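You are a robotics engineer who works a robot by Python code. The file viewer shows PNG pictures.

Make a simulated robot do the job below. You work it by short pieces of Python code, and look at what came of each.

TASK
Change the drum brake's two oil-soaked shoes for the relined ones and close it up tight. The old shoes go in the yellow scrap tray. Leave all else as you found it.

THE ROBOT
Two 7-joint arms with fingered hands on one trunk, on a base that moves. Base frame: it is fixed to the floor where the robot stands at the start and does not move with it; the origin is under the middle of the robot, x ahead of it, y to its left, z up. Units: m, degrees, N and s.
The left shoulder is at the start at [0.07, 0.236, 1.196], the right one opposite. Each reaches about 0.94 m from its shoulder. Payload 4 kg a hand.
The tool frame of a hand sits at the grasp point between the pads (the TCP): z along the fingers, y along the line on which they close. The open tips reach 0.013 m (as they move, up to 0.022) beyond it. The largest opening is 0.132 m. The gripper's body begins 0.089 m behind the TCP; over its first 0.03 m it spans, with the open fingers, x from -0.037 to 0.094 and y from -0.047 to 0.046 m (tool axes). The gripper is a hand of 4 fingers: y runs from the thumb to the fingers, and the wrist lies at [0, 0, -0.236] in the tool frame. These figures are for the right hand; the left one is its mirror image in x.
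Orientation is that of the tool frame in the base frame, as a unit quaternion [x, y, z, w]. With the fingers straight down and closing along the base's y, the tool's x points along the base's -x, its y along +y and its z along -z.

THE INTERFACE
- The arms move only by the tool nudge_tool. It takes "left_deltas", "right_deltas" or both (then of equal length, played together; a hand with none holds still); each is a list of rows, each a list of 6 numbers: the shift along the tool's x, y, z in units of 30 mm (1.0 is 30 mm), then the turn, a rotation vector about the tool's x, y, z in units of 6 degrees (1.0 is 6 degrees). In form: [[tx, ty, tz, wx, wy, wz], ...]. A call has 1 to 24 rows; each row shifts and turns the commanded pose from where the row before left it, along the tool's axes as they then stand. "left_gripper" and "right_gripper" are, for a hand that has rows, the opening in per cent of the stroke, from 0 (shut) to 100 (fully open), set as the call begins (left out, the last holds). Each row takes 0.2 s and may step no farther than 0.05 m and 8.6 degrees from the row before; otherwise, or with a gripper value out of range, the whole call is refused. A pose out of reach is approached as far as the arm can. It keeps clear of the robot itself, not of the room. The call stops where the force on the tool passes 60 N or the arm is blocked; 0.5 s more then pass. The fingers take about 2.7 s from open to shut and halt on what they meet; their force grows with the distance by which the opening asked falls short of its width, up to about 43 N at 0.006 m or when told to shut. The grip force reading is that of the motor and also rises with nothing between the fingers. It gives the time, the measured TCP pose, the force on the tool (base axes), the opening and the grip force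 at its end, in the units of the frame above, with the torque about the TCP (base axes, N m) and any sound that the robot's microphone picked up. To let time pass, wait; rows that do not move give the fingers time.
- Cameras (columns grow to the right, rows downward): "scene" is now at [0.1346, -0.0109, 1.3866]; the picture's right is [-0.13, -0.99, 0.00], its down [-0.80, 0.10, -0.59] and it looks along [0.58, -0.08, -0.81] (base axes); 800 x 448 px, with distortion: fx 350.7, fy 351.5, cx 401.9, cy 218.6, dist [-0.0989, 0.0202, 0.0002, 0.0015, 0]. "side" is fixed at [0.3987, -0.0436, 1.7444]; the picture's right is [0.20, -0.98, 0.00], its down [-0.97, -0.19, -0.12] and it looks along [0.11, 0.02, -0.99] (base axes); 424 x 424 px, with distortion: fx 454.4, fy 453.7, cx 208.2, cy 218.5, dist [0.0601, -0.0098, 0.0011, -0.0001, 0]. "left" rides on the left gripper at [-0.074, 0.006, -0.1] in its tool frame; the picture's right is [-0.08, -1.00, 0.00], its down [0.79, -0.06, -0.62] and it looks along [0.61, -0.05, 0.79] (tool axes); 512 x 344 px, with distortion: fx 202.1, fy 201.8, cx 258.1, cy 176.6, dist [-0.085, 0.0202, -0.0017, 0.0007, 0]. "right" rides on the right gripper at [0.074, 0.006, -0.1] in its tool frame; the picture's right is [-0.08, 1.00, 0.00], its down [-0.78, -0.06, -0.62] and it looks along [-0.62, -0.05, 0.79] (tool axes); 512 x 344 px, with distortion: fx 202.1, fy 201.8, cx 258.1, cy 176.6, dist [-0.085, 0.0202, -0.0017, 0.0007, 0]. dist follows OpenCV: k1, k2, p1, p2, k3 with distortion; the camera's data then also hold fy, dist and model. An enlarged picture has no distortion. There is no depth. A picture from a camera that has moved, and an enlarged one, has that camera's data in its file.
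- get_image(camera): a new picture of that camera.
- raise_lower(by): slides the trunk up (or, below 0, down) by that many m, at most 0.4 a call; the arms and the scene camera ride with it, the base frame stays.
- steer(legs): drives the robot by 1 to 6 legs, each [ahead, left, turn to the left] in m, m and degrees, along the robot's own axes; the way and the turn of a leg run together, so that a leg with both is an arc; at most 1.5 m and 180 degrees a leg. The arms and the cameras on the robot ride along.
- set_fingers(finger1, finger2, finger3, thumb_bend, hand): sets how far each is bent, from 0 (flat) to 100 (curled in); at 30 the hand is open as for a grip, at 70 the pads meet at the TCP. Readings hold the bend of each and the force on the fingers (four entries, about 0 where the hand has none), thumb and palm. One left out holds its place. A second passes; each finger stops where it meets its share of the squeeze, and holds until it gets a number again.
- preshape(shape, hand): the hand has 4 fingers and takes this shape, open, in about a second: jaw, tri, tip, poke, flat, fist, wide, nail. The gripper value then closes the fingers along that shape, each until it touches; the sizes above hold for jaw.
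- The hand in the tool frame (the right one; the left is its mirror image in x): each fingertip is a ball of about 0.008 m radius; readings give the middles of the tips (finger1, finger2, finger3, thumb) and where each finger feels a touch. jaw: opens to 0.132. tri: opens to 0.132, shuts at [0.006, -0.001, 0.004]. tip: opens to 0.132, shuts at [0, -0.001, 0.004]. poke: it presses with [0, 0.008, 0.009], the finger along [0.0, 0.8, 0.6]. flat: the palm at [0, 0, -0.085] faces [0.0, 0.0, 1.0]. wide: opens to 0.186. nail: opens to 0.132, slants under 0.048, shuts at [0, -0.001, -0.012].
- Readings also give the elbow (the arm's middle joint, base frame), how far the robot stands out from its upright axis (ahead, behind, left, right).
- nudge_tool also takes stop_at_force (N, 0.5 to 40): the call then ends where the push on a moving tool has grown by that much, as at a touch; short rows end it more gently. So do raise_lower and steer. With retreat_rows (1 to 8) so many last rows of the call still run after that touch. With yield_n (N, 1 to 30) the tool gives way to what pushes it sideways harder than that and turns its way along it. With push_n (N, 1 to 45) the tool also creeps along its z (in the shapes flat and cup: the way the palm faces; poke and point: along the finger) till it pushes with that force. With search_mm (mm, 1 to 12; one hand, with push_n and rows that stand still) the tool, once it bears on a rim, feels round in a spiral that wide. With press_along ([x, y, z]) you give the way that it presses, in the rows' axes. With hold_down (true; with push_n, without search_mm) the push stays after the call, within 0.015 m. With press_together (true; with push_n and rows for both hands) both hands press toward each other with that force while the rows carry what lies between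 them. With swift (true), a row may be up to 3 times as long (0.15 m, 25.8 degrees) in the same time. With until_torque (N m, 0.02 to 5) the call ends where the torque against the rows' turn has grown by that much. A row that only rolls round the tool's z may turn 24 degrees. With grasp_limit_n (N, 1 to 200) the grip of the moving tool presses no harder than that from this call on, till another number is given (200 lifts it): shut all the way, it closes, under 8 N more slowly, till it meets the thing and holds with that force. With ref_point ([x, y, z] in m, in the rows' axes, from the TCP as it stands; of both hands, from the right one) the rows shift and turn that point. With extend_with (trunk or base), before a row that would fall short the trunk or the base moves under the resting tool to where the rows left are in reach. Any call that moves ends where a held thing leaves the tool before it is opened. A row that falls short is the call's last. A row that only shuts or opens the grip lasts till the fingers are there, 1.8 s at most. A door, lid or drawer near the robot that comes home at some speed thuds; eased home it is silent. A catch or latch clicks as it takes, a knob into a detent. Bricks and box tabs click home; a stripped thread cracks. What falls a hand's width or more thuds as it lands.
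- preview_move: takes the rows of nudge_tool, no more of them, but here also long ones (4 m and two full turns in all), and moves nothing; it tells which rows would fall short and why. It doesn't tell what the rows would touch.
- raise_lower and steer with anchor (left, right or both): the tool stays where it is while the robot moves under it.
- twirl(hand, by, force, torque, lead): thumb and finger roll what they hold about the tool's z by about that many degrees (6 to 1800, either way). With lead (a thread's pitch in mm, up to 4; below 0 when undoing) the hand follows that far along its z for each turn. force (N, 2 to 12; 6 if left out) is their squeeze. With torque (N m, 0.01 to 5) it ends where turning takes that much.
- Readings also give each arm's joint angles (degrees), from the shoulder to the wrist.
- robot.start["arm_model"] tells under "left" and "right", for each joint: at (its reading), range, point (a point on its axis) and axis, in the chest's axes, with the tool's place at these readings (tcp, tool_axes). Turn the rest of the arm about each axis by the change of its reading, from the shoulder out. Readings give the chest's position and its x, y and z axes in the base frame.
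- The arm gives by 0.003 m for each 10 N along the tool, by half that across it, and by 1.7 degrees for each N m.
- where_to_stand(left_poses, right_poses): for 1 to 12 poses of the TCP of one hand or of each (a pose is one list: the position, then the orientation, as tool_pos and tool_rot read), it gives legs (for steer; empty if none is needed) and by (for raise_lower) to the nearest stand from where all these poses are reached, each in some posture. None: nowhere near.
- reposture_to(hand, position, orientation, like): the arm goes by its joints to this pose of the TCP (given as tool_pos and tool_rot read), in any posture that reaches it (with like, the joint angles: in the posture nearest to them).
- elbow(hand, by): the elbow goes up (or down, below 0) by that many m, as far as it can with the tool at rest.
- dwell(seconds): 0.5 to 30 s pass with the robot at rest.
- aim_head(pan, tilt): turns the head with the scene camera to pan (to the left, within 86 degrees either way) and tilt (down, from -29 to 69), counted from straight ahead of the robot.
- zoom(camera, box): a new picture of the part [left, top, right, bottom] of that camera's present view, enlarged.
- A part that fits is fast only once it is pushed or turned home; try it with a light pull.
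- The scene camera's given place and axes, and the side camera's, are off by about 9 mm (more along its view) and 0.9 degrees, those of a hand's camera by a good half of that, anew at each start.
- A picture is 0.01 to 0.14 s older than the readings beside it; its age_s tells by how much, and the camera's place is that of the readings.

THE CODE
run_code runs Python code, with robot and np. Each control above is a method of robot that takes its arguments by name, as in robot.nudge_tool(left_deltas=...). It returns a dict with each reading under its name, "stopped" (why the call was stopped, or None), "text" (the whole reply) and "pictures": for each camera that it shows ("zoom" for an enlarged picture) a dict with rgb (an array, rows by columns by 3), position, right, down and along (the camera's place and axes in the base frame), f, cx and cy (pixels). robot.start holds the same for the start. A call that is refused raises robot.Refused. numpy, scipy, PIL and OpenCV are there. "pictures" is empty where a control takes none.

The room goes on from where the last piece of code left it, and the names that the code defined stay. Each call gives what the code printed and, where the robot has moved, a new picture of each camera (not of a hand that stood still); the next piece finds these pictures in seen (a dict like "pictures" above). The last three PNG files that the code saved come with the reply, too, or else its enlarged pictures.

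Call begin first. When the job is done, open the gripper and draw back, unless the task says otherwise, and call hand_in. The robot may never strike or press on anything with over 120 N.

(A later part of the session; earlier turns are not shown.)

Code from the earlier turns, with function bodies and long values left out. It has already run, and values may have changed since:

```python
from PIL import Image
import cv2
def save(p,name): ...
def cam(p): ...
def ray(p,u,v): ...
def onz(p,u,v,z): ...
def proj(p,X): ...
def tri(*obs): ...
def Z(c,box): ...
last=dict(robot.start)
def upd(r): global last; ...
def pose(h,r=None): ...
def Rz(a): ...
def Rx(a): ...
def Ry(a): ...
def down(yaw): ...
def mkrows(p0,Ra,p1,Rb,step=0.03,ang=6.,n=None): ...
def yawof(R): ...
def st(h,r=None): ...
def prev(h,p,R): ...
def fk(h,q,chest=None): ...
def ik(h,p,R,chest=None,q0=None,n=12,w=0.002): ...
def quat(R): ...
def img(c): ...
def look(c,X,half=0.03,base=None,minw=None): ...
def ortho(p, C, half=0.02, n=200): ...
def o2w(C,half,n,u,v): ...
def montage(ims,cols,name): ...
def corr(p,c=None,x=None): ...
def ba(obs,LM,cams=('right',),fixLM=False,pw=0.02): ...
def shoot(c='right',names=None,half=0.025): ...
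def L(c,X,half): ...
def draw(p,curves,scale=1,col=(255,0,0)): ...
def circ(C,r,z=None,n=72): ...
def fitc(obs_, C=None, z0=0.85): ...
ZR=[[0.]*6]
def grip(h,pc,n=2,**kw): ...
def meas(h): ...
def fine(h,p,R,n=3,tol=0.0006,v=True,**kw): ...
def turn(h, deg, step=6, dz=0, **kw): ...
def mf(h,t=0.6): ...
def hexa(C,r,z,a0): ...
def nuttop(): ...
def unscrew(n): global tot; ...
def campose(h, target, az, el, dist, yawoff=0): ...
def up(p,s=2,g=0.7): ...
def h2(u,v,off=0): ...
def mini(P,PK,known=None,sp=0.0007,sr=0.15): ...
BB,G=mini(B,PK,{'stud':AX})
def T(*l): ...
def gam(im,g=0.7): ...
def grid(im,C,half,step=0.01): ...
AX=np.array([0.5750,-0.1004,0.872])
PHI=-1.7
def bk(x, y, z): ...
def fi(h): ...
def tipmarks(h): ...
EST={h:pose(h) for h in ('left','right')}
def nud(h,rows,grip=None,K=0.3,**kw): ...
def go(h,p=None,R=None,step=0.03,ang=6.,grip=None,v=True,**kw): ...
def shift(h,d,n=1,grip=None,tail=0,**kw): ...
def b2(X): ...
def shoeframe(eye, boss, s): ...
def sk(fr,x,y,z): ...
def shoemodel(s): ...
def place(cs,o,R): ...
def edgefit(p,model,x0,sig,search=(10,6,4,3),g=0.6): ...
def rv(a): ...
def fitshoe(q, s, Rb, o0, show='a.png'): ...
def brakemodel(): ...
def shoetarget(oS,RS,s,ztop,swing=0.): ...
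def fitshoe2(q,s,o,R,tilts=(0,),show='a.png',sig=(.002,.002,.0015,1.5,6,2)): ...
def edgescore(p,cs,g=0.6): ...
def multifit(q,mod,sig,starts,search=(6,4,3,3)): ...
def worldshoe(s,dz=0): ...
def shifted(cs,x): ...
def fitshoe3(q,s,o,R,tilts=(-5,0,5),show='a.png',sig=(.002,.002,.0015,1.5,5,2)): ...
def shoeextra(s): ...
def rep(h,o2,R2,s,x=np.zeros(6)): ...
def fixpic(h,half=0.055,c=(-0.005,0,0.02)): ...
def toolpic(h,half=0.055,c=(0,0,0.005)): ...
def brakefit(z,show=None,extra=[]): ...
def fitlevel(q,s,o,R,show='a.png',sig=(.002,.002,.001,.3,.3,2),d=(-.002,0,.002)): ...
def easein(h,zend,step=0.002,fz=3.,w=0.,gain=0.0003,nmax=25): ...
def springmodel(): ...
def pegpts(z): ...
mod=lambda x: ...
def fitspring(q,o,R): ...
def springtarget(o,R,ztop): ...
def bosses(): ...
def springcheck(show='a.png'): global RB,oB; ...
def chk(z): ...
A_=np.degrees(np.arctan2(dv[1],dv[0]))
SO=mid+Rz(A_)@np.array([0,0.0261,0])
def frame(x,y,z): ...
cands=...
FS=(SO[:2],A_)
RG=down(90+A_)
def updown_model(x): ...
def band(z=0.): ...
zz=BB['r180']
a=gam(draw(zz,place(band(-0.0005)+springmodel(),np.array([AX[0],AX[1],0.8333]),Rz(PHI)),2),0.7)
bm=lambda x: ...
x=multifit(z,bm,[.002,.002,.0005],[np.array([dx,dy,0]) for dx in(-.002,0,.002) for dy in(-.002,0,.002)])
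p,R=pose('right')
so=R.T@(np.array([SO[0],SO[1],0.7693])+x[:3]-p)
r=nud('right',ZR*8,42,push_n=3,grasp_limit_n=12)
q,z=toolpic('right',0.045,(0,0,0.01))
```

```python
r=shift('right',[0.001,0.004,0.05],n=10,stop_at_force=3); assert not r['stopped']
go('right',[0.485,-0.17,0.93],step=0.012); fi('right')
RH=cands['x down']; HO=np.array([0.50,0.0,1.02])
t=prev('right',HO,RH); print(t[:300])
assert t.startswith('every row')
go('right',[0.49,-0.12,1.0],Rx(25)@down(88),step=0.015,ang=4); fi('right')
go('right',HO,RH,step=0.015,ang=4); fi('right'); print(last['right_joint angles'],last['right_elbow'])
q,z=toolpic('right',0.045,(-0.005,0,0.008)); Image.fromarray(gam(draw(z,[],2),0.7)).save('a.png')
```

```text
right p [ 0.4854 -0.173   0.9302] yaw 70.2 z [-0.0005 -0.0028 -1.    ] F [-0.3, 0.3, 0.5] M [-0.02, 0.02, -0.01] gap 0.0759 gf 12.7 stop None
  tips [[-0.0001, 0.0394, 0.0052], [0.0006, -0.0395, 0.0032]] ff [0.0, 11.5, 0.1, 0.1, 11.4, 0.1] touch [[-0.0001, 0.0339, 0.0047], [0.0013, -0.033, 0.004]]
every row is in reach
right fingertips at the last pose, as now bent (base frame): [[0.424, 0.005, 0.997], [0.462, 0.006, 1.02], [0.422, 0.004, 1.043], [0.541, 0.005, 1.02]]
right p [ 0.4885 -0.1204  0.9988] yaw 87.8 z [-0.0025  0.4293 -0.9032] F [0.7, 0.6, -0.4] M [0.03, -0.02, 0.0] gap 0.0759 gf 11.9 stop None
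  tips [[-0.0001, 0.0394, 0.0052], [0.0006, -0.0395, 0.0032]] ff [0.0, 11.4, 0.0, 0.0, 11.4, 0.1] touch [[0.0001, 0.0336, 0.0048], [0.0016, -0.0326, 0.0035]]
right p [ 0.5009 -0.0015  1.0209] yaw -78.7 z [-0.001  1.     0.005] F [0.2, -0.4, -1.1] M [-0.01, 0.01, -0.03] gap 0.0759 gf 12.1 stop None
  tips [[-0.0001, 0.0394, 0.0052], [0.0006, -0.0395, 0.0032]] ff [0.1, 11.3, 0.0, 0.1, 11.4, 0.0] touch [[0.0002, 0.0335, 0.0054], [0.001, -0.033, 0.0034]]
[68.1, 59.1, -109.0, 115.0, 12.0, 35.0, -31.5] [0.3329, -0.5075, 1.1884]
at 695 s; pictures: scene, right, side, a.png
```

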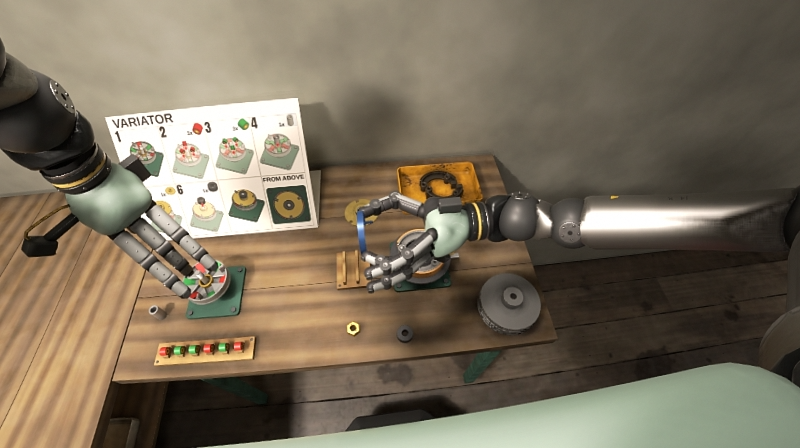

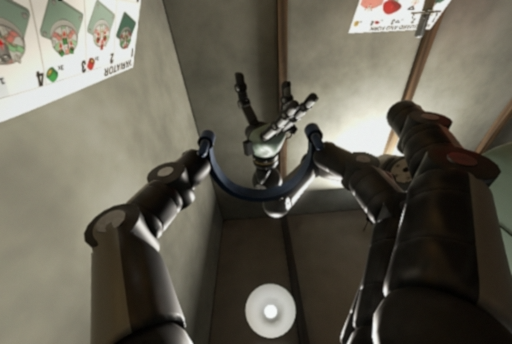

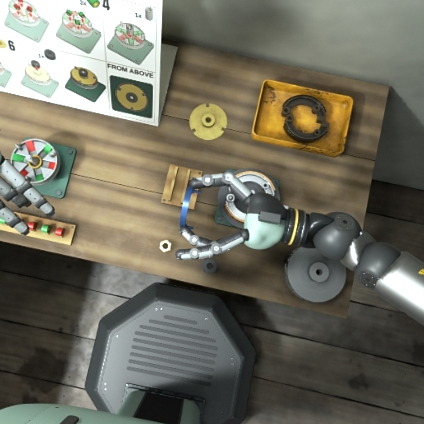

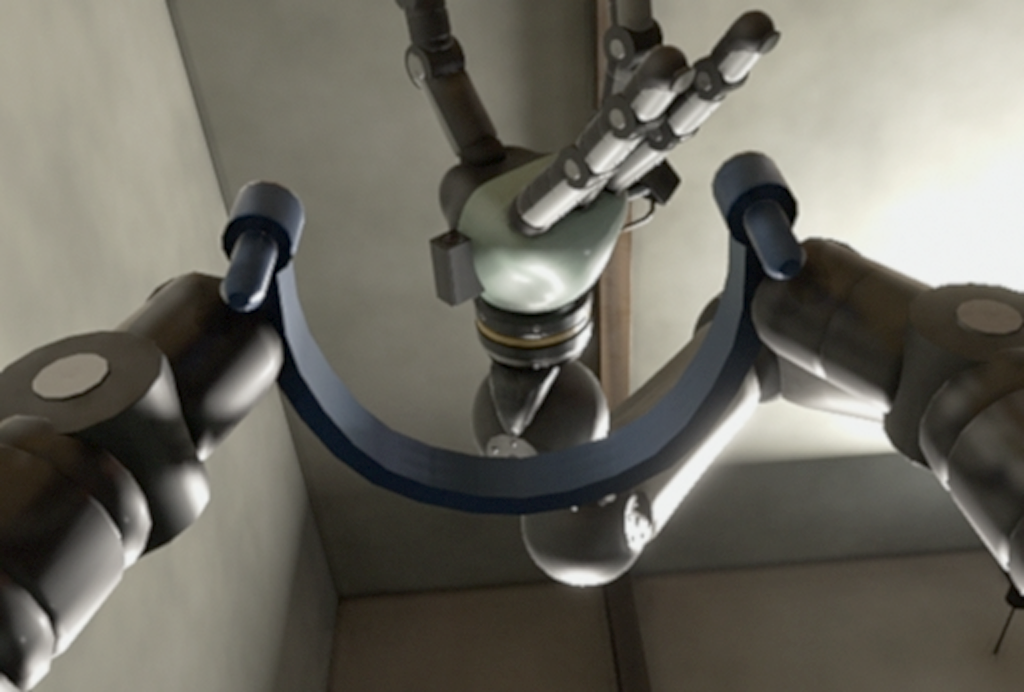

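```python
EST['left']=pose('left')
RLH=frame([1,0,0],[0,0,1],[0,-1,0])
grip('left',20,3); print(last['left_finger_gap'],last['left_fingertips'])
t=prev('left',[0.50,0.15,1.054],RLH); print(t[:300])
go('left',[0.50,0.25,1.054],Rx(-40)@down(170),step=0.02)
go('left',[0.50,0.14,1.054],RLH,step=0.02); print(last['left_joint angles'],last['left_elbow'])
go('left',[0.501,0.05,1.054],RLH,step=0.012); fi('right')
AP=np.array([0.501,0.0065,1.054])
H={}
for c in('side','scene','left'): H[c]=L(c,AP+[0,0.01,-0.015],0.05)
q,H['right']=toolpic('right',0.045,(-0.015,0,0.015))
montage([H['side']['rgb'],H['scene']['rgb']],2,'a.png'); montage([up(H['left']),up(H['right'])],1,'b.png')
```

```text
0.0273 [[-0.0228, 0.099, -0.0092], [-0.0003, 0.0209, 0.0047], [0.0233, 0.0988, -0.0095], [-0.0008, -0.0235, 0.0037]]
every row is in reach
left fingertips at the last pose, as now bent (base frame): [[0.477, 0.158, 1.153], [0.5, 0.144, 1.075], [0.523, 0.158, 1.153], [0.5, 0.146, 1.031]]
left p [0.5004 0.2494 1.0544] yaw 172.4 z [ 0.0008 -0.6447 -0.7644] F [-0.2, 0.5, 0.0] M [-0.02, 0.01, -0.03] gap 0.0274 gf 0.1 stop None
left p [0.5002 0.1394 1.0551] yaw 179.9 z [-0.0014 -1.      0.0042] F [0.1, -0.4, 0.0] M [0.02, 0.02, 0.01] gap 0.0274 gf 0.2 stop None
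[84.2, 74.4, -122.7, 115.3, 13.5, 51.0, 63.0] [0.2673, 0.5728, 1.2451]
left p [0.5011 0.0485 1.0549] yaw 179.9 z [-0.0014 -1.      0.0042] F [0.6, -0.4, -0.4] M [0.0, 0.0, 0.01] gap 0.0274 gf 0.0 stop None
  tips [[-0.0001, 0.0394, 0.0052], [0.0006, -0.0395, 0.0032]] ff [0.1, 11.4, 0.0, 0.0, 11.4, 0.0] touch [[0.0002, 0.0344, 0.005], [0.0014, -0.0333, 0.0038]]
at 706 s; pictures: scene, left, side, a.png, b.png
```

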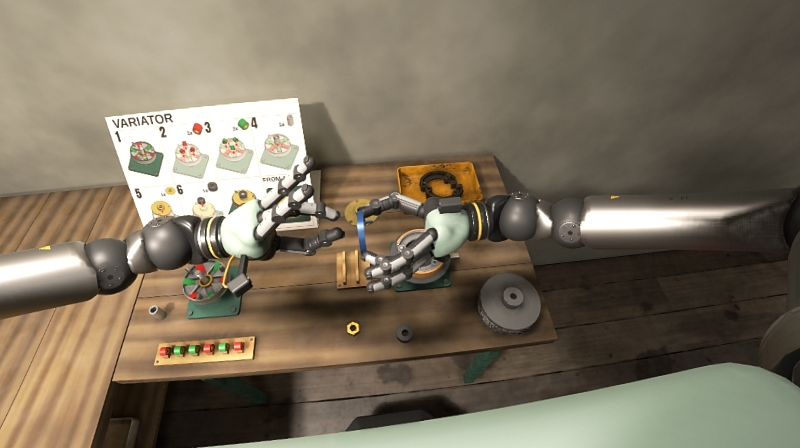

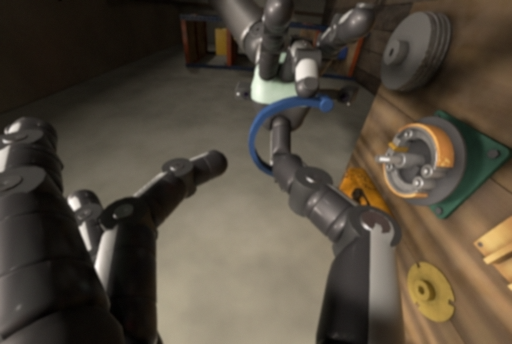

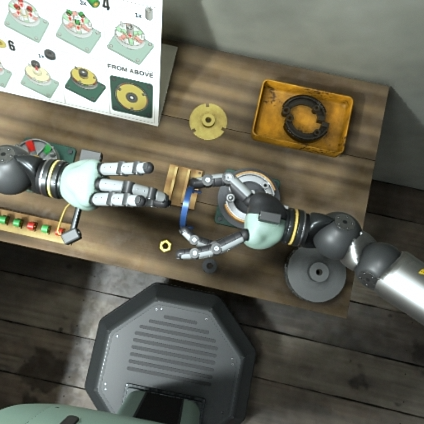

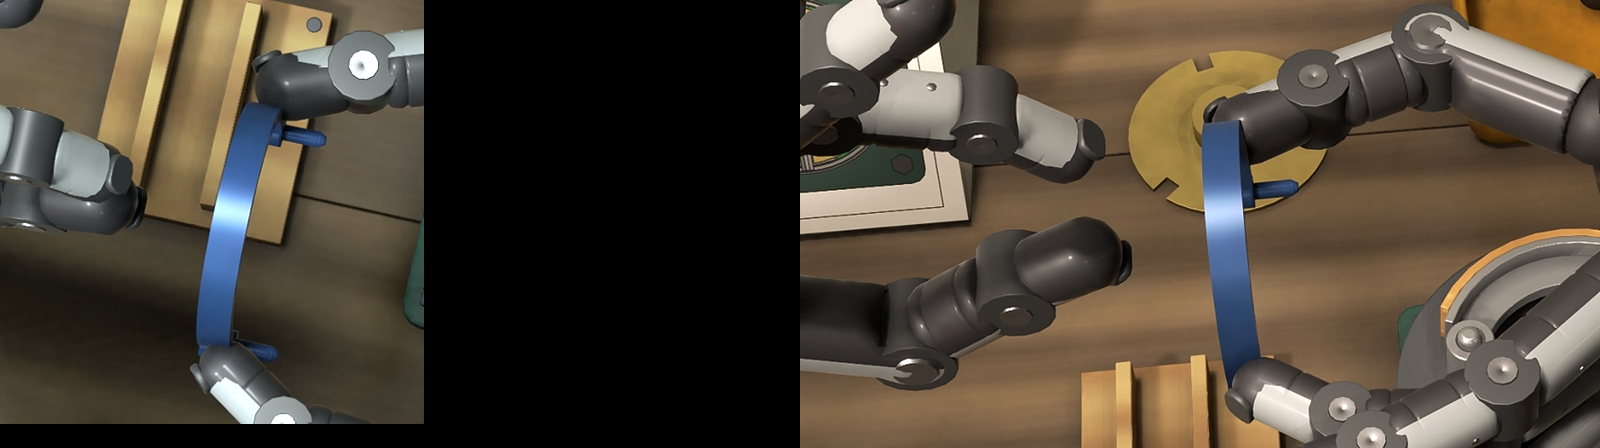

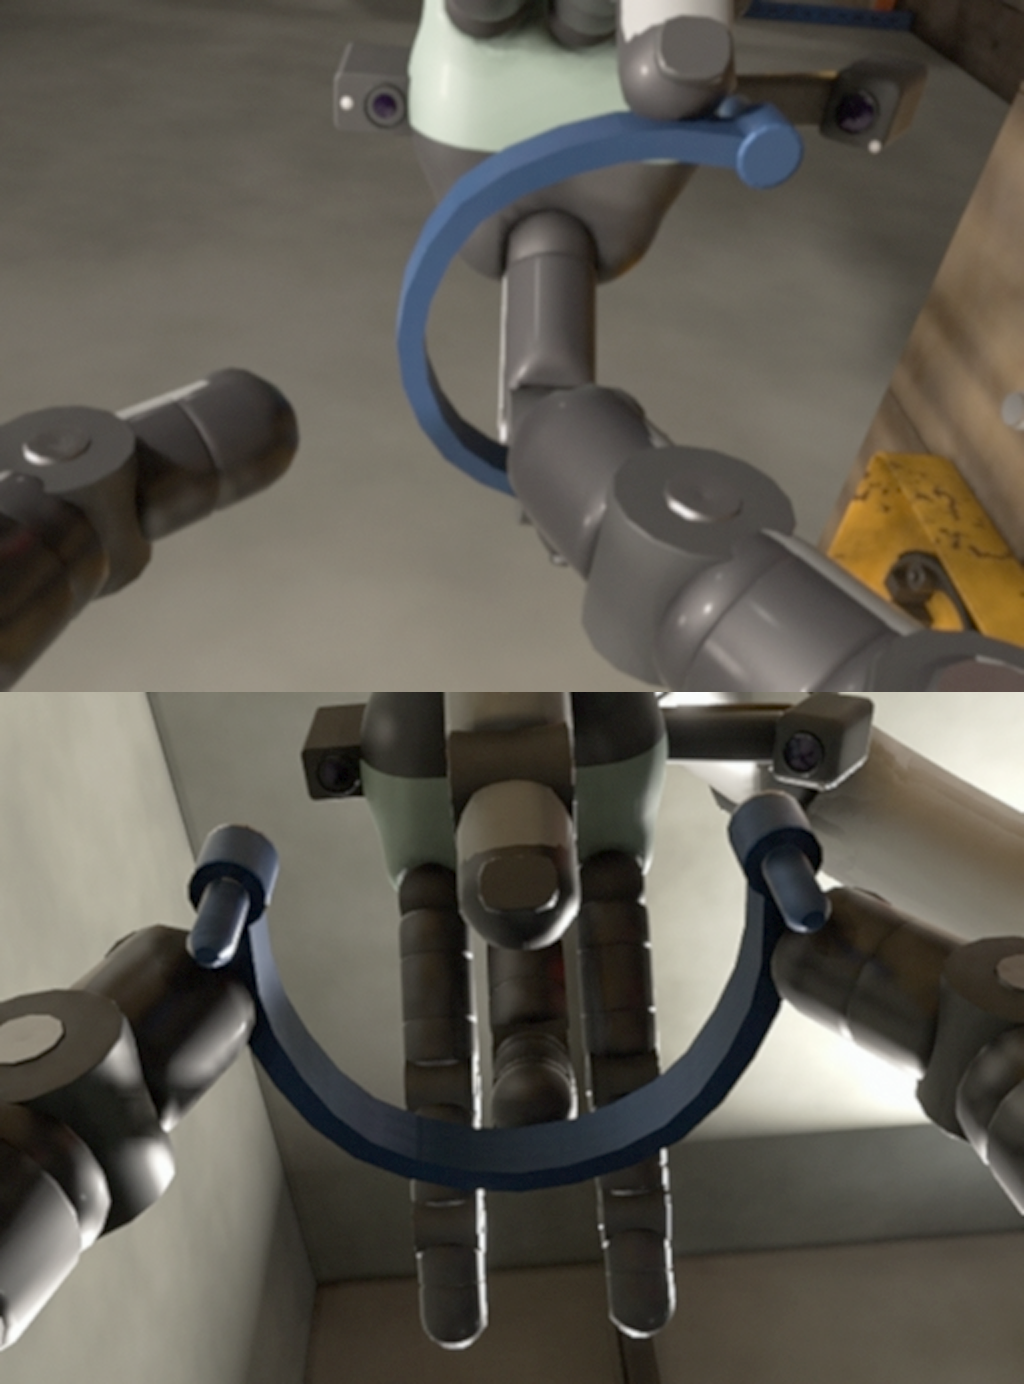

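```python
pr_,Rr_=pose('right')
Rsp=Rr_@frame([0,1,0],[-1,0,0],[0,0,1])   # spring axes in base: y toward the bow, z toward its flat top
print(np.linalg.det(Rsp))
osp=pr_+Rr_@np.array([-0.0115,0.0,0.0135])
def spr(x): return place(band(-0.0005)+springmodel(),osp+x[:3],rv(x[3:])@Rsp)
x=multifit(H['left'],spr,[.002,.001,.002,2,2,1],[np.array([dx,0,dz,0,0,0]) for dx in(-.002,0,.002) for dz in(-.002,0,.002)]); print(x)
apx=osp+x[:3]+rv(x[3:])@Rsp@np.array([0,0.0216,-0.0045]); print('apex by left cam',apx,' by right hand',osp+Rsp@np.array([0,0.0216,-0.0045]))
a=gam(draw(H['left'],spr(x),2),0.8)
tgt=np.array([apx[0],apx[1]+0.0055,apx[2]+0.001])
r=go('left',tgt+[0,0.012,0],RLH,step=0.005,stop_at_force=3)
r=go('left',tgt,RLH,step=0.003,stop_at_force=3); fi('right'); fi('left')
for c in('side','scene','left'): H[c]=L(c,apx,0.03)
montage([H['side']['rgb'],H['scene']['rgb']],2,'a.png'); montage([a,up(H['left'])],1,'b.png')
```

```text
0.9999999999999999
scores [0.092, 0.092, 0.089, 0.085, 0.082, 0.072, 0.064, 0.062, 0.056]
[ 0.0003  0.004  -0.0002 -0.2077  5.1541 -4.3162]
apex by left cam [0.5028 0.0111 1.0537]  by right hand [0.5009 0.0071 1.0539]
left p [0.503  0.0295 1.0536] yaw 179.9 z [-0.0014 -1.     -0.0028] F [0.1, -0.1, -0.6] M [0.0, 0.03, -0.02] gap 0.0274 gf 0.1 stop None
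left p [0.5032 0.0163 1.0559] yaw 179.9 z [-0.0014 -1.     -0.0028] F [0.7, 0.2, -0.2] M [-0.02, -0.02, -0.01] gap 0.0274 gf 0.2 stop None
  tips [[-0.0001, 0.0394, 0.0052], [0.0006, -0.0395, 0.0032]] ff [0.0, 11.4, 0.0, 0.1, 11.5, 0.1] touch [[-0.0008, 0.0336, 0.0045], [0.0013, -0.0334, 0.0046]]
  tips [[-0.0003, 0.0209, 0.0047], [-0.0008, -0.0235, 0.0037]] ff [0.0, 0.0, 0.0, 0.2, 0.1, 0.0] touch [[-0.0014, 0.0456, 0.0061], [0.0011, -0.0499, 0.004]]
at 709 s; pictures: scene, left, side, a.png, b.png
```

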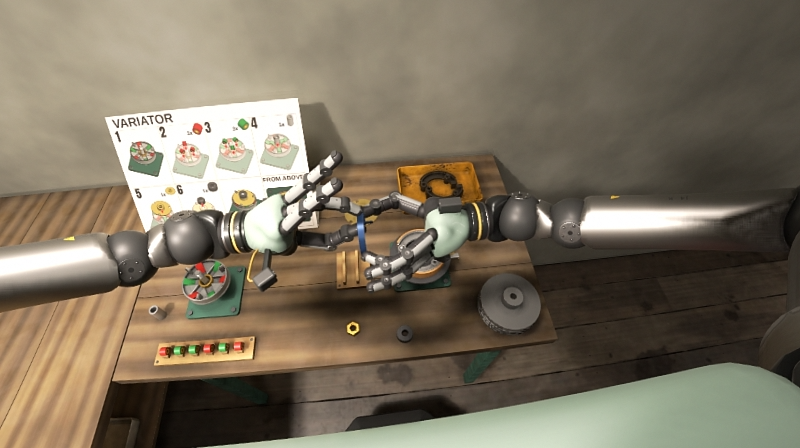

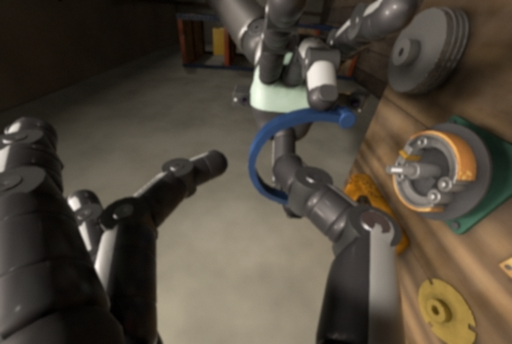

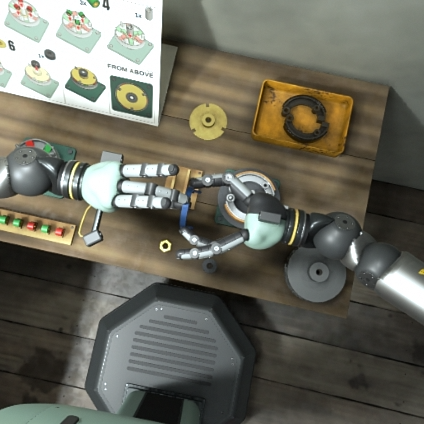

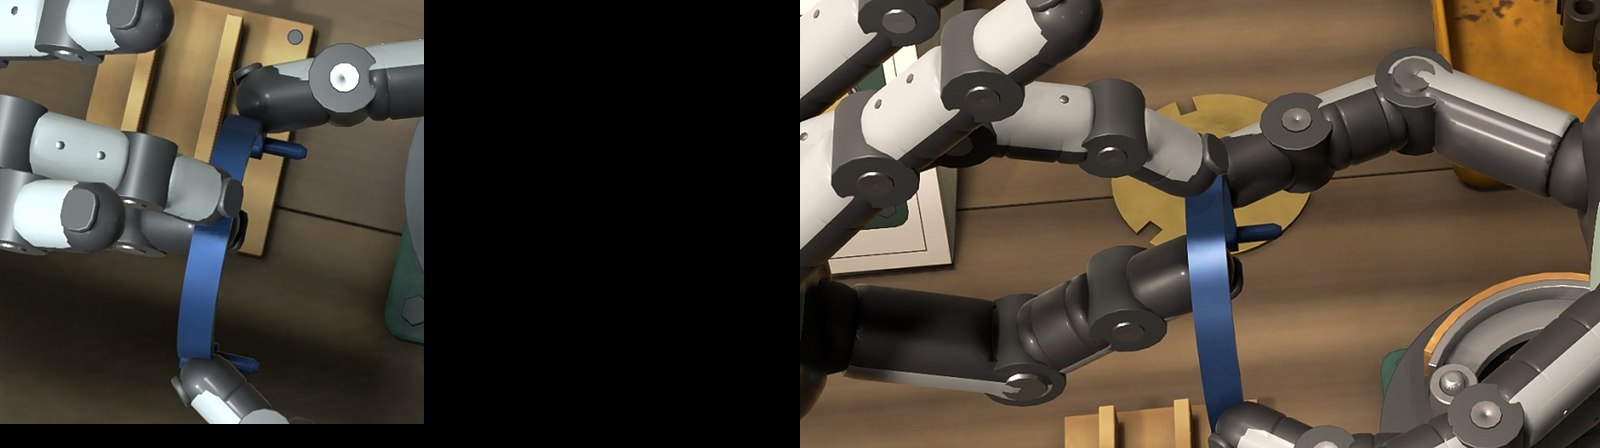

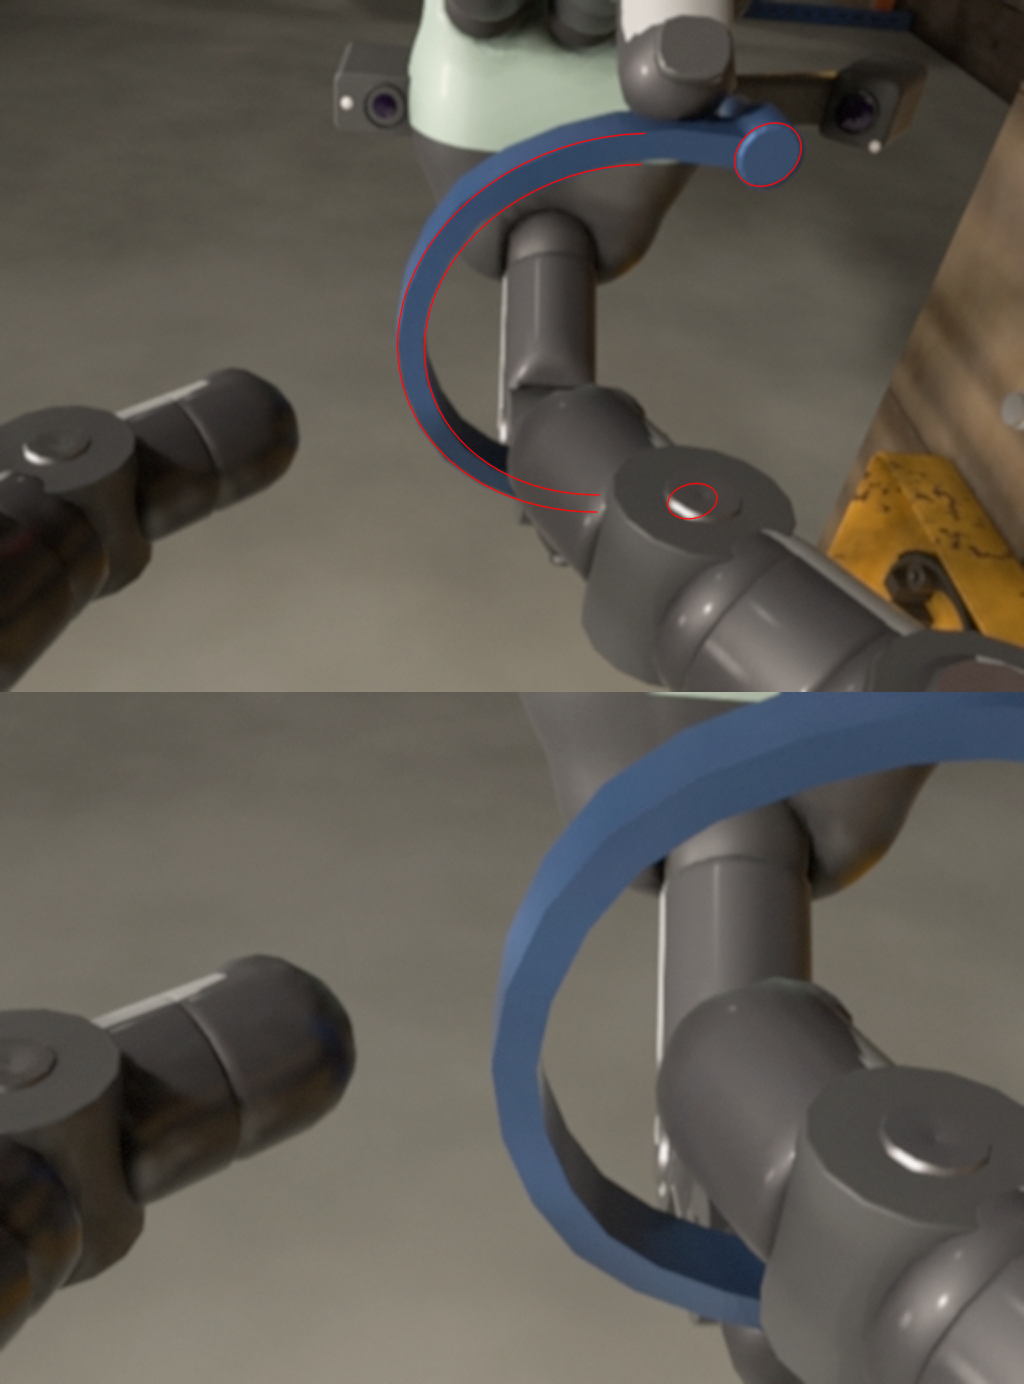

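```python
shift('left',[-0.0015,-0.0025,-0.001],n=2); st('left')
grip('left',9,3,grasp_limit_n=12); 
for c in('side','scene','left'): H[c]=L(c,apx,0.03)
a=montage([H['side']['rgb'],H['scene']['rgb'],H['left']['rgb']],3,'a.png'); fi('left'); fi('right')
```

```text
left p [0.5015 0.0122 1.0534] yaw 179.8 z [-0.0028 -1.     -0.0028] F [0.8, -0.2, 0.9] M [0.0, 0.03, -0.01] gap 0.0274 gf 0.0 stop None
  tips [[0.0002, 0.0137, 0.0062], [0.0001, -0.0152, 0.0026]] ff [0.0, 0.0, 0.1, 0.0, 0.1, 0.1] touch [[-0.0014, 0.0456, 0.0061], [0.0011, -0.0499, 0.004]]
  tips [[-0.0001, 0.0394, 0.0052], [0.0006, -0.0395, 0.0032]] ff [0.0, 11.4, 0.0, 0.1, 11.4, 0.0] touch [[-0.0002, 0.0344, 0.005], [0.0012, -0.0326, 0.0044]]
at 712 s; pictures: scene, left, side
```

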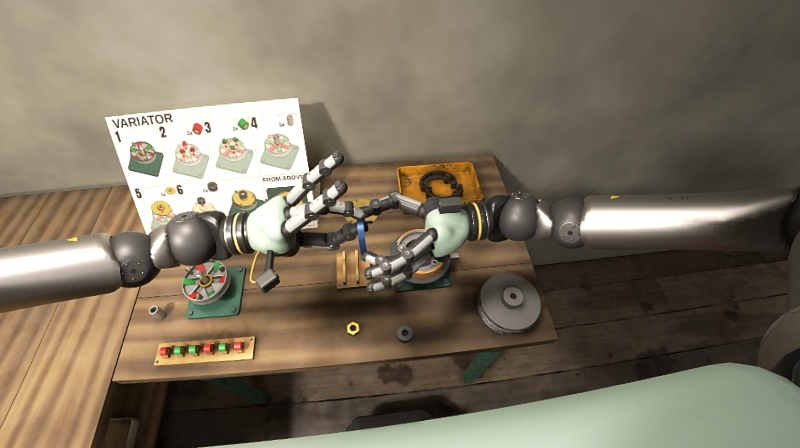

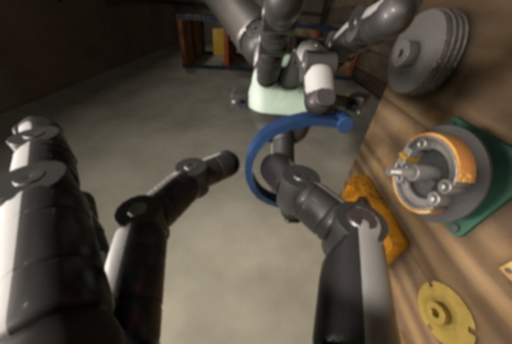

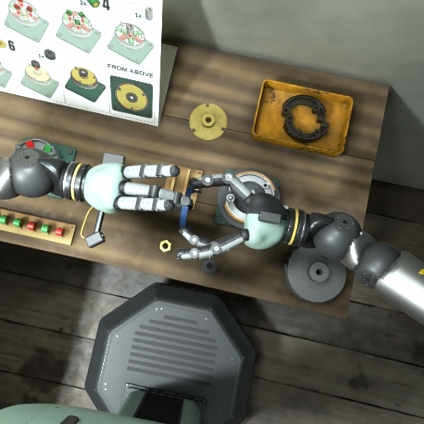

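```python
for c in('side','scene','left'): H[c]=L(c,apx,0.03)
def crop(p,X,n=130,s=2):
    u,v=proj(p,X)[0].round().astype(int); im=np.asarray(p['rgb']); im=np.pad(im,((n,n),(n,n),(0,0)))
    return cv2.resize(im[v:v+2*n,u:u+2*n],None,fx=s,fy=s,interpolation=cv2.INTER_CUBIC)
montage([crop(H[c],apx) for c in('side','scene','left')],3,'a.png')
```

```text
at 712 s; pictures: a.png
```

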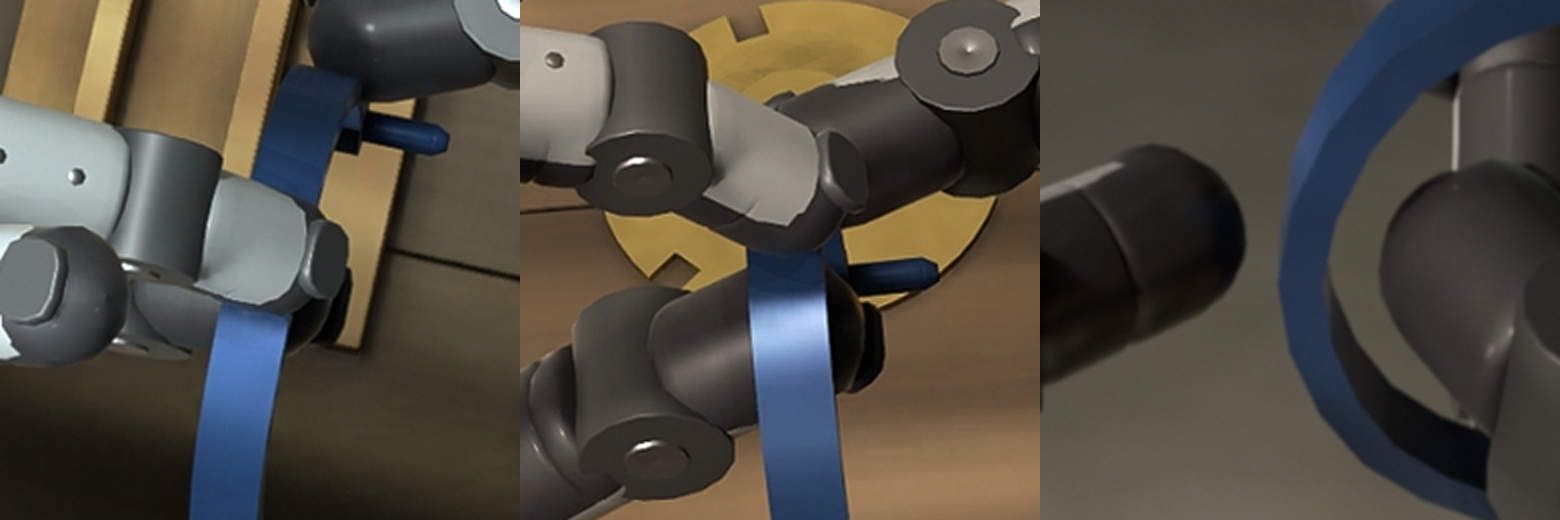

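```python
grip('left',0,4,grasp_limit_n=12); meas('left'); st('left'); fi('left'); st('right'); fi('right'); print(mf('left'),last['right_mean force'])
for c in('side','scene','left'): H[c]=L(c,apx,0.03)
montage([crop(H[c],apx) for c in('side','scene','left')],3,'a.png')
```

```text
left p [0.5017 0.0125 1.0534] yaw 179.9 z [-0.0014 -1.     -0.0028] F [0.6, 0.5, 1.1] M [-0.02, -0.01, -0.03] gap 0.001 gf 11.4 stop None
  tips [[-0.0005, 0.0082, 0.0051], [0.0, -0.0096, 0.0031]] ff [0.1, 10.9, 0.0, 0.0, 10.0, 0.0] touch [[0.0004, 0.0019, 0.0051], [-0.0006, -0.0028, 0.0028]]
right p [ 0.5007 -0.0016  1.0207] yaw -71.6 z [0.    1.    0.006] F [0.6, 0.0, -1.0] M [-0.01, 0.02, 0.02] gap 0.0758 gf 12.2 stop None
  tips [[-0.0001, 0.0394, 0.0052], [0.0006, -0.0395, 0.0032]] ff [0.0, 12.1, 0.0, 0.0, 11.7, 0.0] touch [[0.0, 0.0344, 0.0052], [0.0008, -0.0325, 0.0044]]
[ 0.11 -0.74  0.97] [-0.56, 0.66, -1.34]
at 715 s; pictures: scene, left, side, a.png
```

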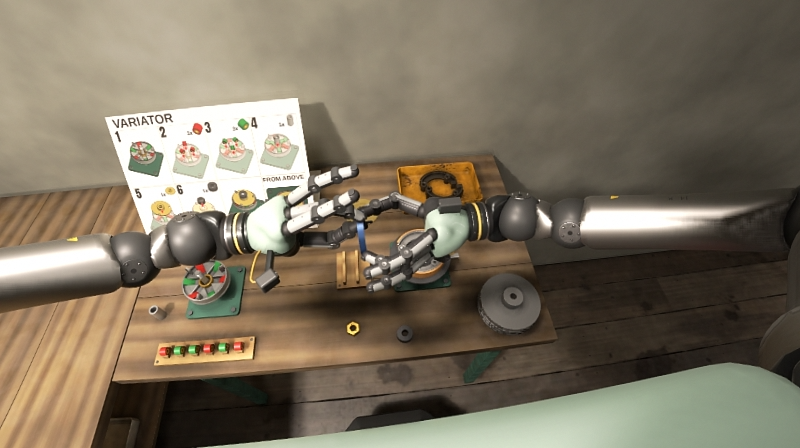

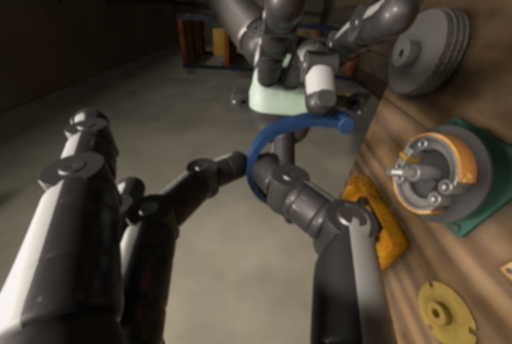

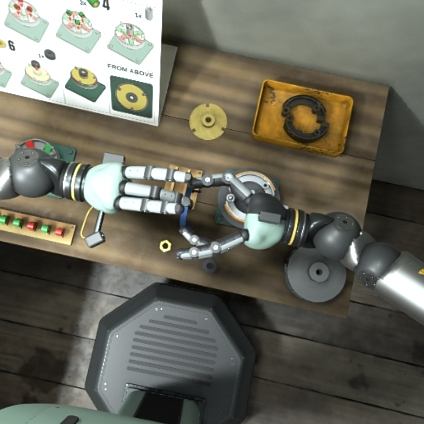

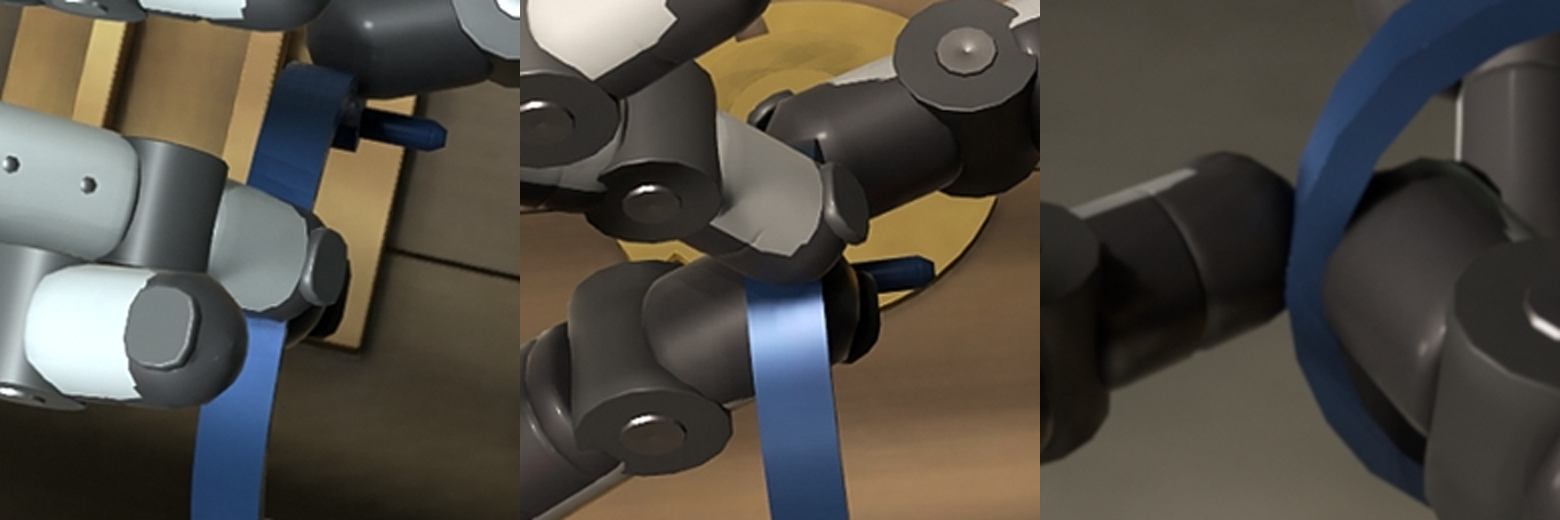

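```python
def release(h,pc):
    for k in range(3):
        grip(h,pc+6*k,3); meas(h)
        if max(last[h+'_finger forces'])<0.8 and last[h+'_grip_force']<1.5: print('released',last[h+'_finger_gap'],last[h+'_finger forces']); return
    raise RuntimeError('not released '+str(last[h+'_finger forces']))
release('right',72); fi('left'); print(mf('left'))
r=shift('right',[0,-0.06,0],n=8,stop_at_force=3); assert not r['stopped']
fi('left')
for c in('side','scene'): H[c]=L(c,apx,0.03)
H['left']=L('left',apx-[0,0,0.02],0.05)
montage([crop(H[c],apx-[0,0,0.01],170,1.5) for c in('side','scene','left')],3,'a.png')
```

```text
released 0.0947 [0.1, 0.0, 0.1, 0.1, 0.0, 0.0]
  tips [[-0.0005, 0.0082, 0.0051], [0.0, -0.0087, 0.0027]] ff [0.0, 11.2, 0.0, 0.0, 11.6, 0.0] touch [[-0.0003, 0.0023, 0.0051], [-0.0003, -0.0026, 0.0029]]
[-0.16  0.18 -0.18]
  tips [[-0.0005, 0.0082, 0.0051], [0.0, -0.0087, 0.0027]] ff [0.0, 11.2, 0.1, 0.1, 11.7, 0.0] touch [[0.0003, 0.0028, 0.0044], [0.0004, -0.0027, 0.003]]
at 721 s; pictures: scene, right, side, a.png
```

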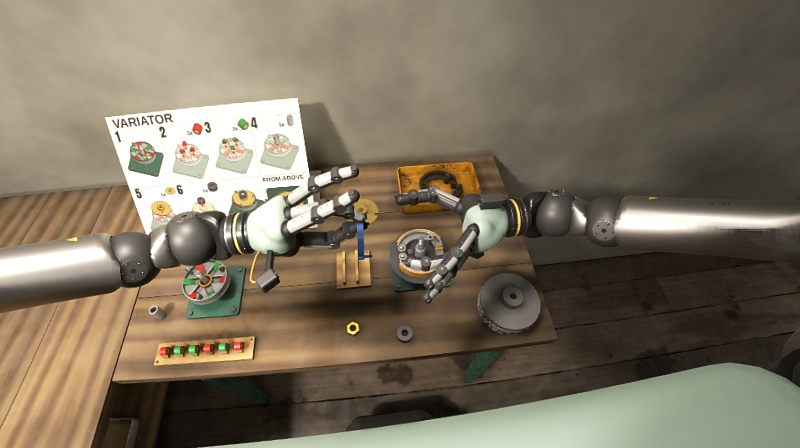

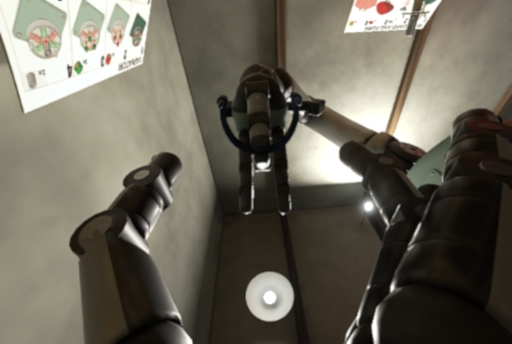

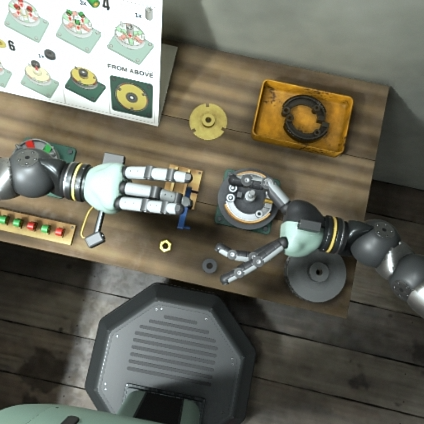

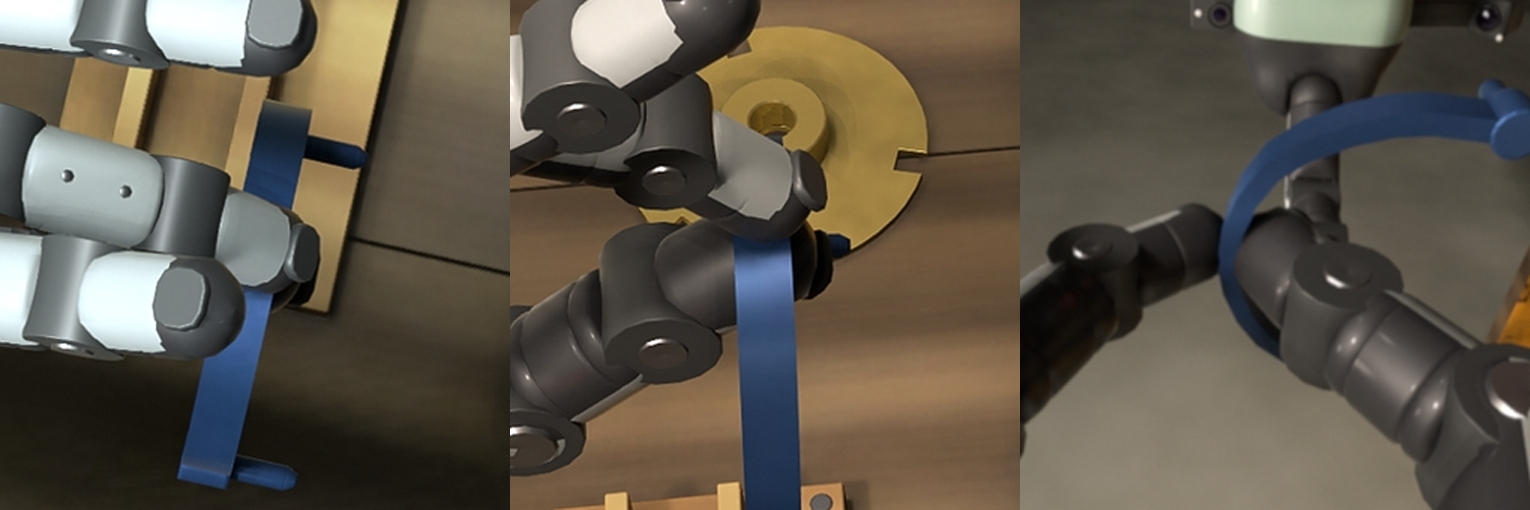

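```python
go('right',[0.52,-0.16,1.02],Rx(70)@down(90),step=0.02); go('right',[0.56,-0.28,0.98],down(88),step=0.02); fi('left')
go('left',[0.52,0.08,0.97],down(180),step=0.012,ang=3.5); fi('left')
go('left',[0.55,0.08,0.93],down(90),step=0.012,ang=4); 
go('left',[0.579,0.066,0.86],down(-1),step=0.01,ang=4); fi('left'); print(last['left_joint angles'])
go('right',[0.579,-0.10,0.93],Rx(25)@down(90),step=0.02)
SC=np.array([0.579,0.04,0.85])
H['scene']=L('scene',SC,0.05); H['left']=L('left',SC,0.05); H['right']=L('right',SC-[0,0,0.02],0.06)
montage([up(H['left']),up(H['right'])],1,'a.png'); save(H['scene'],'b.png')
```

```text
right p [ 0.5214 -0.1592  1.0197] yaw 89.8 z [ 0.0008  0.9412 -0.3378] F [-1.0, -0.2, 0.3] M [0.01, 0.02, -0.01] gap 0.0947 gf 0.0 stop None
right p [ 0.5585 -0.2795  0.9809] yaw 87.7 z [-0.0028  0.0029 -1.    ] F [-0.4, 0.0, -0.3] M [-0.02, 0.0, 0.02] gap 0.0947 gf 0.1 stop None
  tips [[-0.0005, 0.0082, 0.0051], [0.0, -0.0087, 0.0027]] ff [0.1, 11.2, 0.0, 0.0, 11.7, 0.0] touch [[0.0003, 0.0027, 0.0049], [-0.0008, -0.0022, 0.0032]]
left p [0.5194 0.0789 0.9696] yaw 180.0 z [ 0.002  0.004 -1.   ] F [1.0, 0.6, -0.6] M [-0.01, -0.01, -0.04] gap 0.0012 gf 12.2 stop None
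  tips [[-0.0005, 0.0082, 0.0051], [0.0, -0.0087, 0.0027]] ff [0.0, 11.4, 0.1, 0.0, 11.4, 0.0] touch [[-0.0006, 0.0027, 0.0049], [0.0002, -0.002, 0.003]]
left p [0.5494 0.0809 0.9289] yaw 90.2 z [-0.0042 -0.0014 -1.    ] F [-0.1, -0.9, -0.7] M [-0.01, 0.01, -0.03] gap 0.0005 gf 12.2 stop None
left p [0.5784 0.0648 0.86  ] yaw -0.9 z [-0.006  0.002 -1.   ] F [-0.3, 0.1, 0.0] M [-0.01, 0.0, -0.02] gap 0.0004 gf 11.7 stop None
  tips [[0.0009, 0.008, 0.0063], [0.0, -0.0087, 0.0027]] ff [0.0, 10.6, 0.0, 0.0, 10.6, 0.0] touch [[-0.0003, 0.0028, 0.0043], [-0.0003, -0.0014, 0.0026]]
[103.7, 10.5, -128.5, 98.1, -52.8, 8.8, -95.1]
right p [ 0.5788 -0.0992  0.9294] yaw 89.7 z [ 0.004   0.4146 -0.91  ] F [1.1, -0.6, 0.6] M [-0.03, -0.02, 0.01] gap 0.0947 gf 0.1 stop None
at 745 s; pictures: scene, right, left, side, a.png, b.png
```

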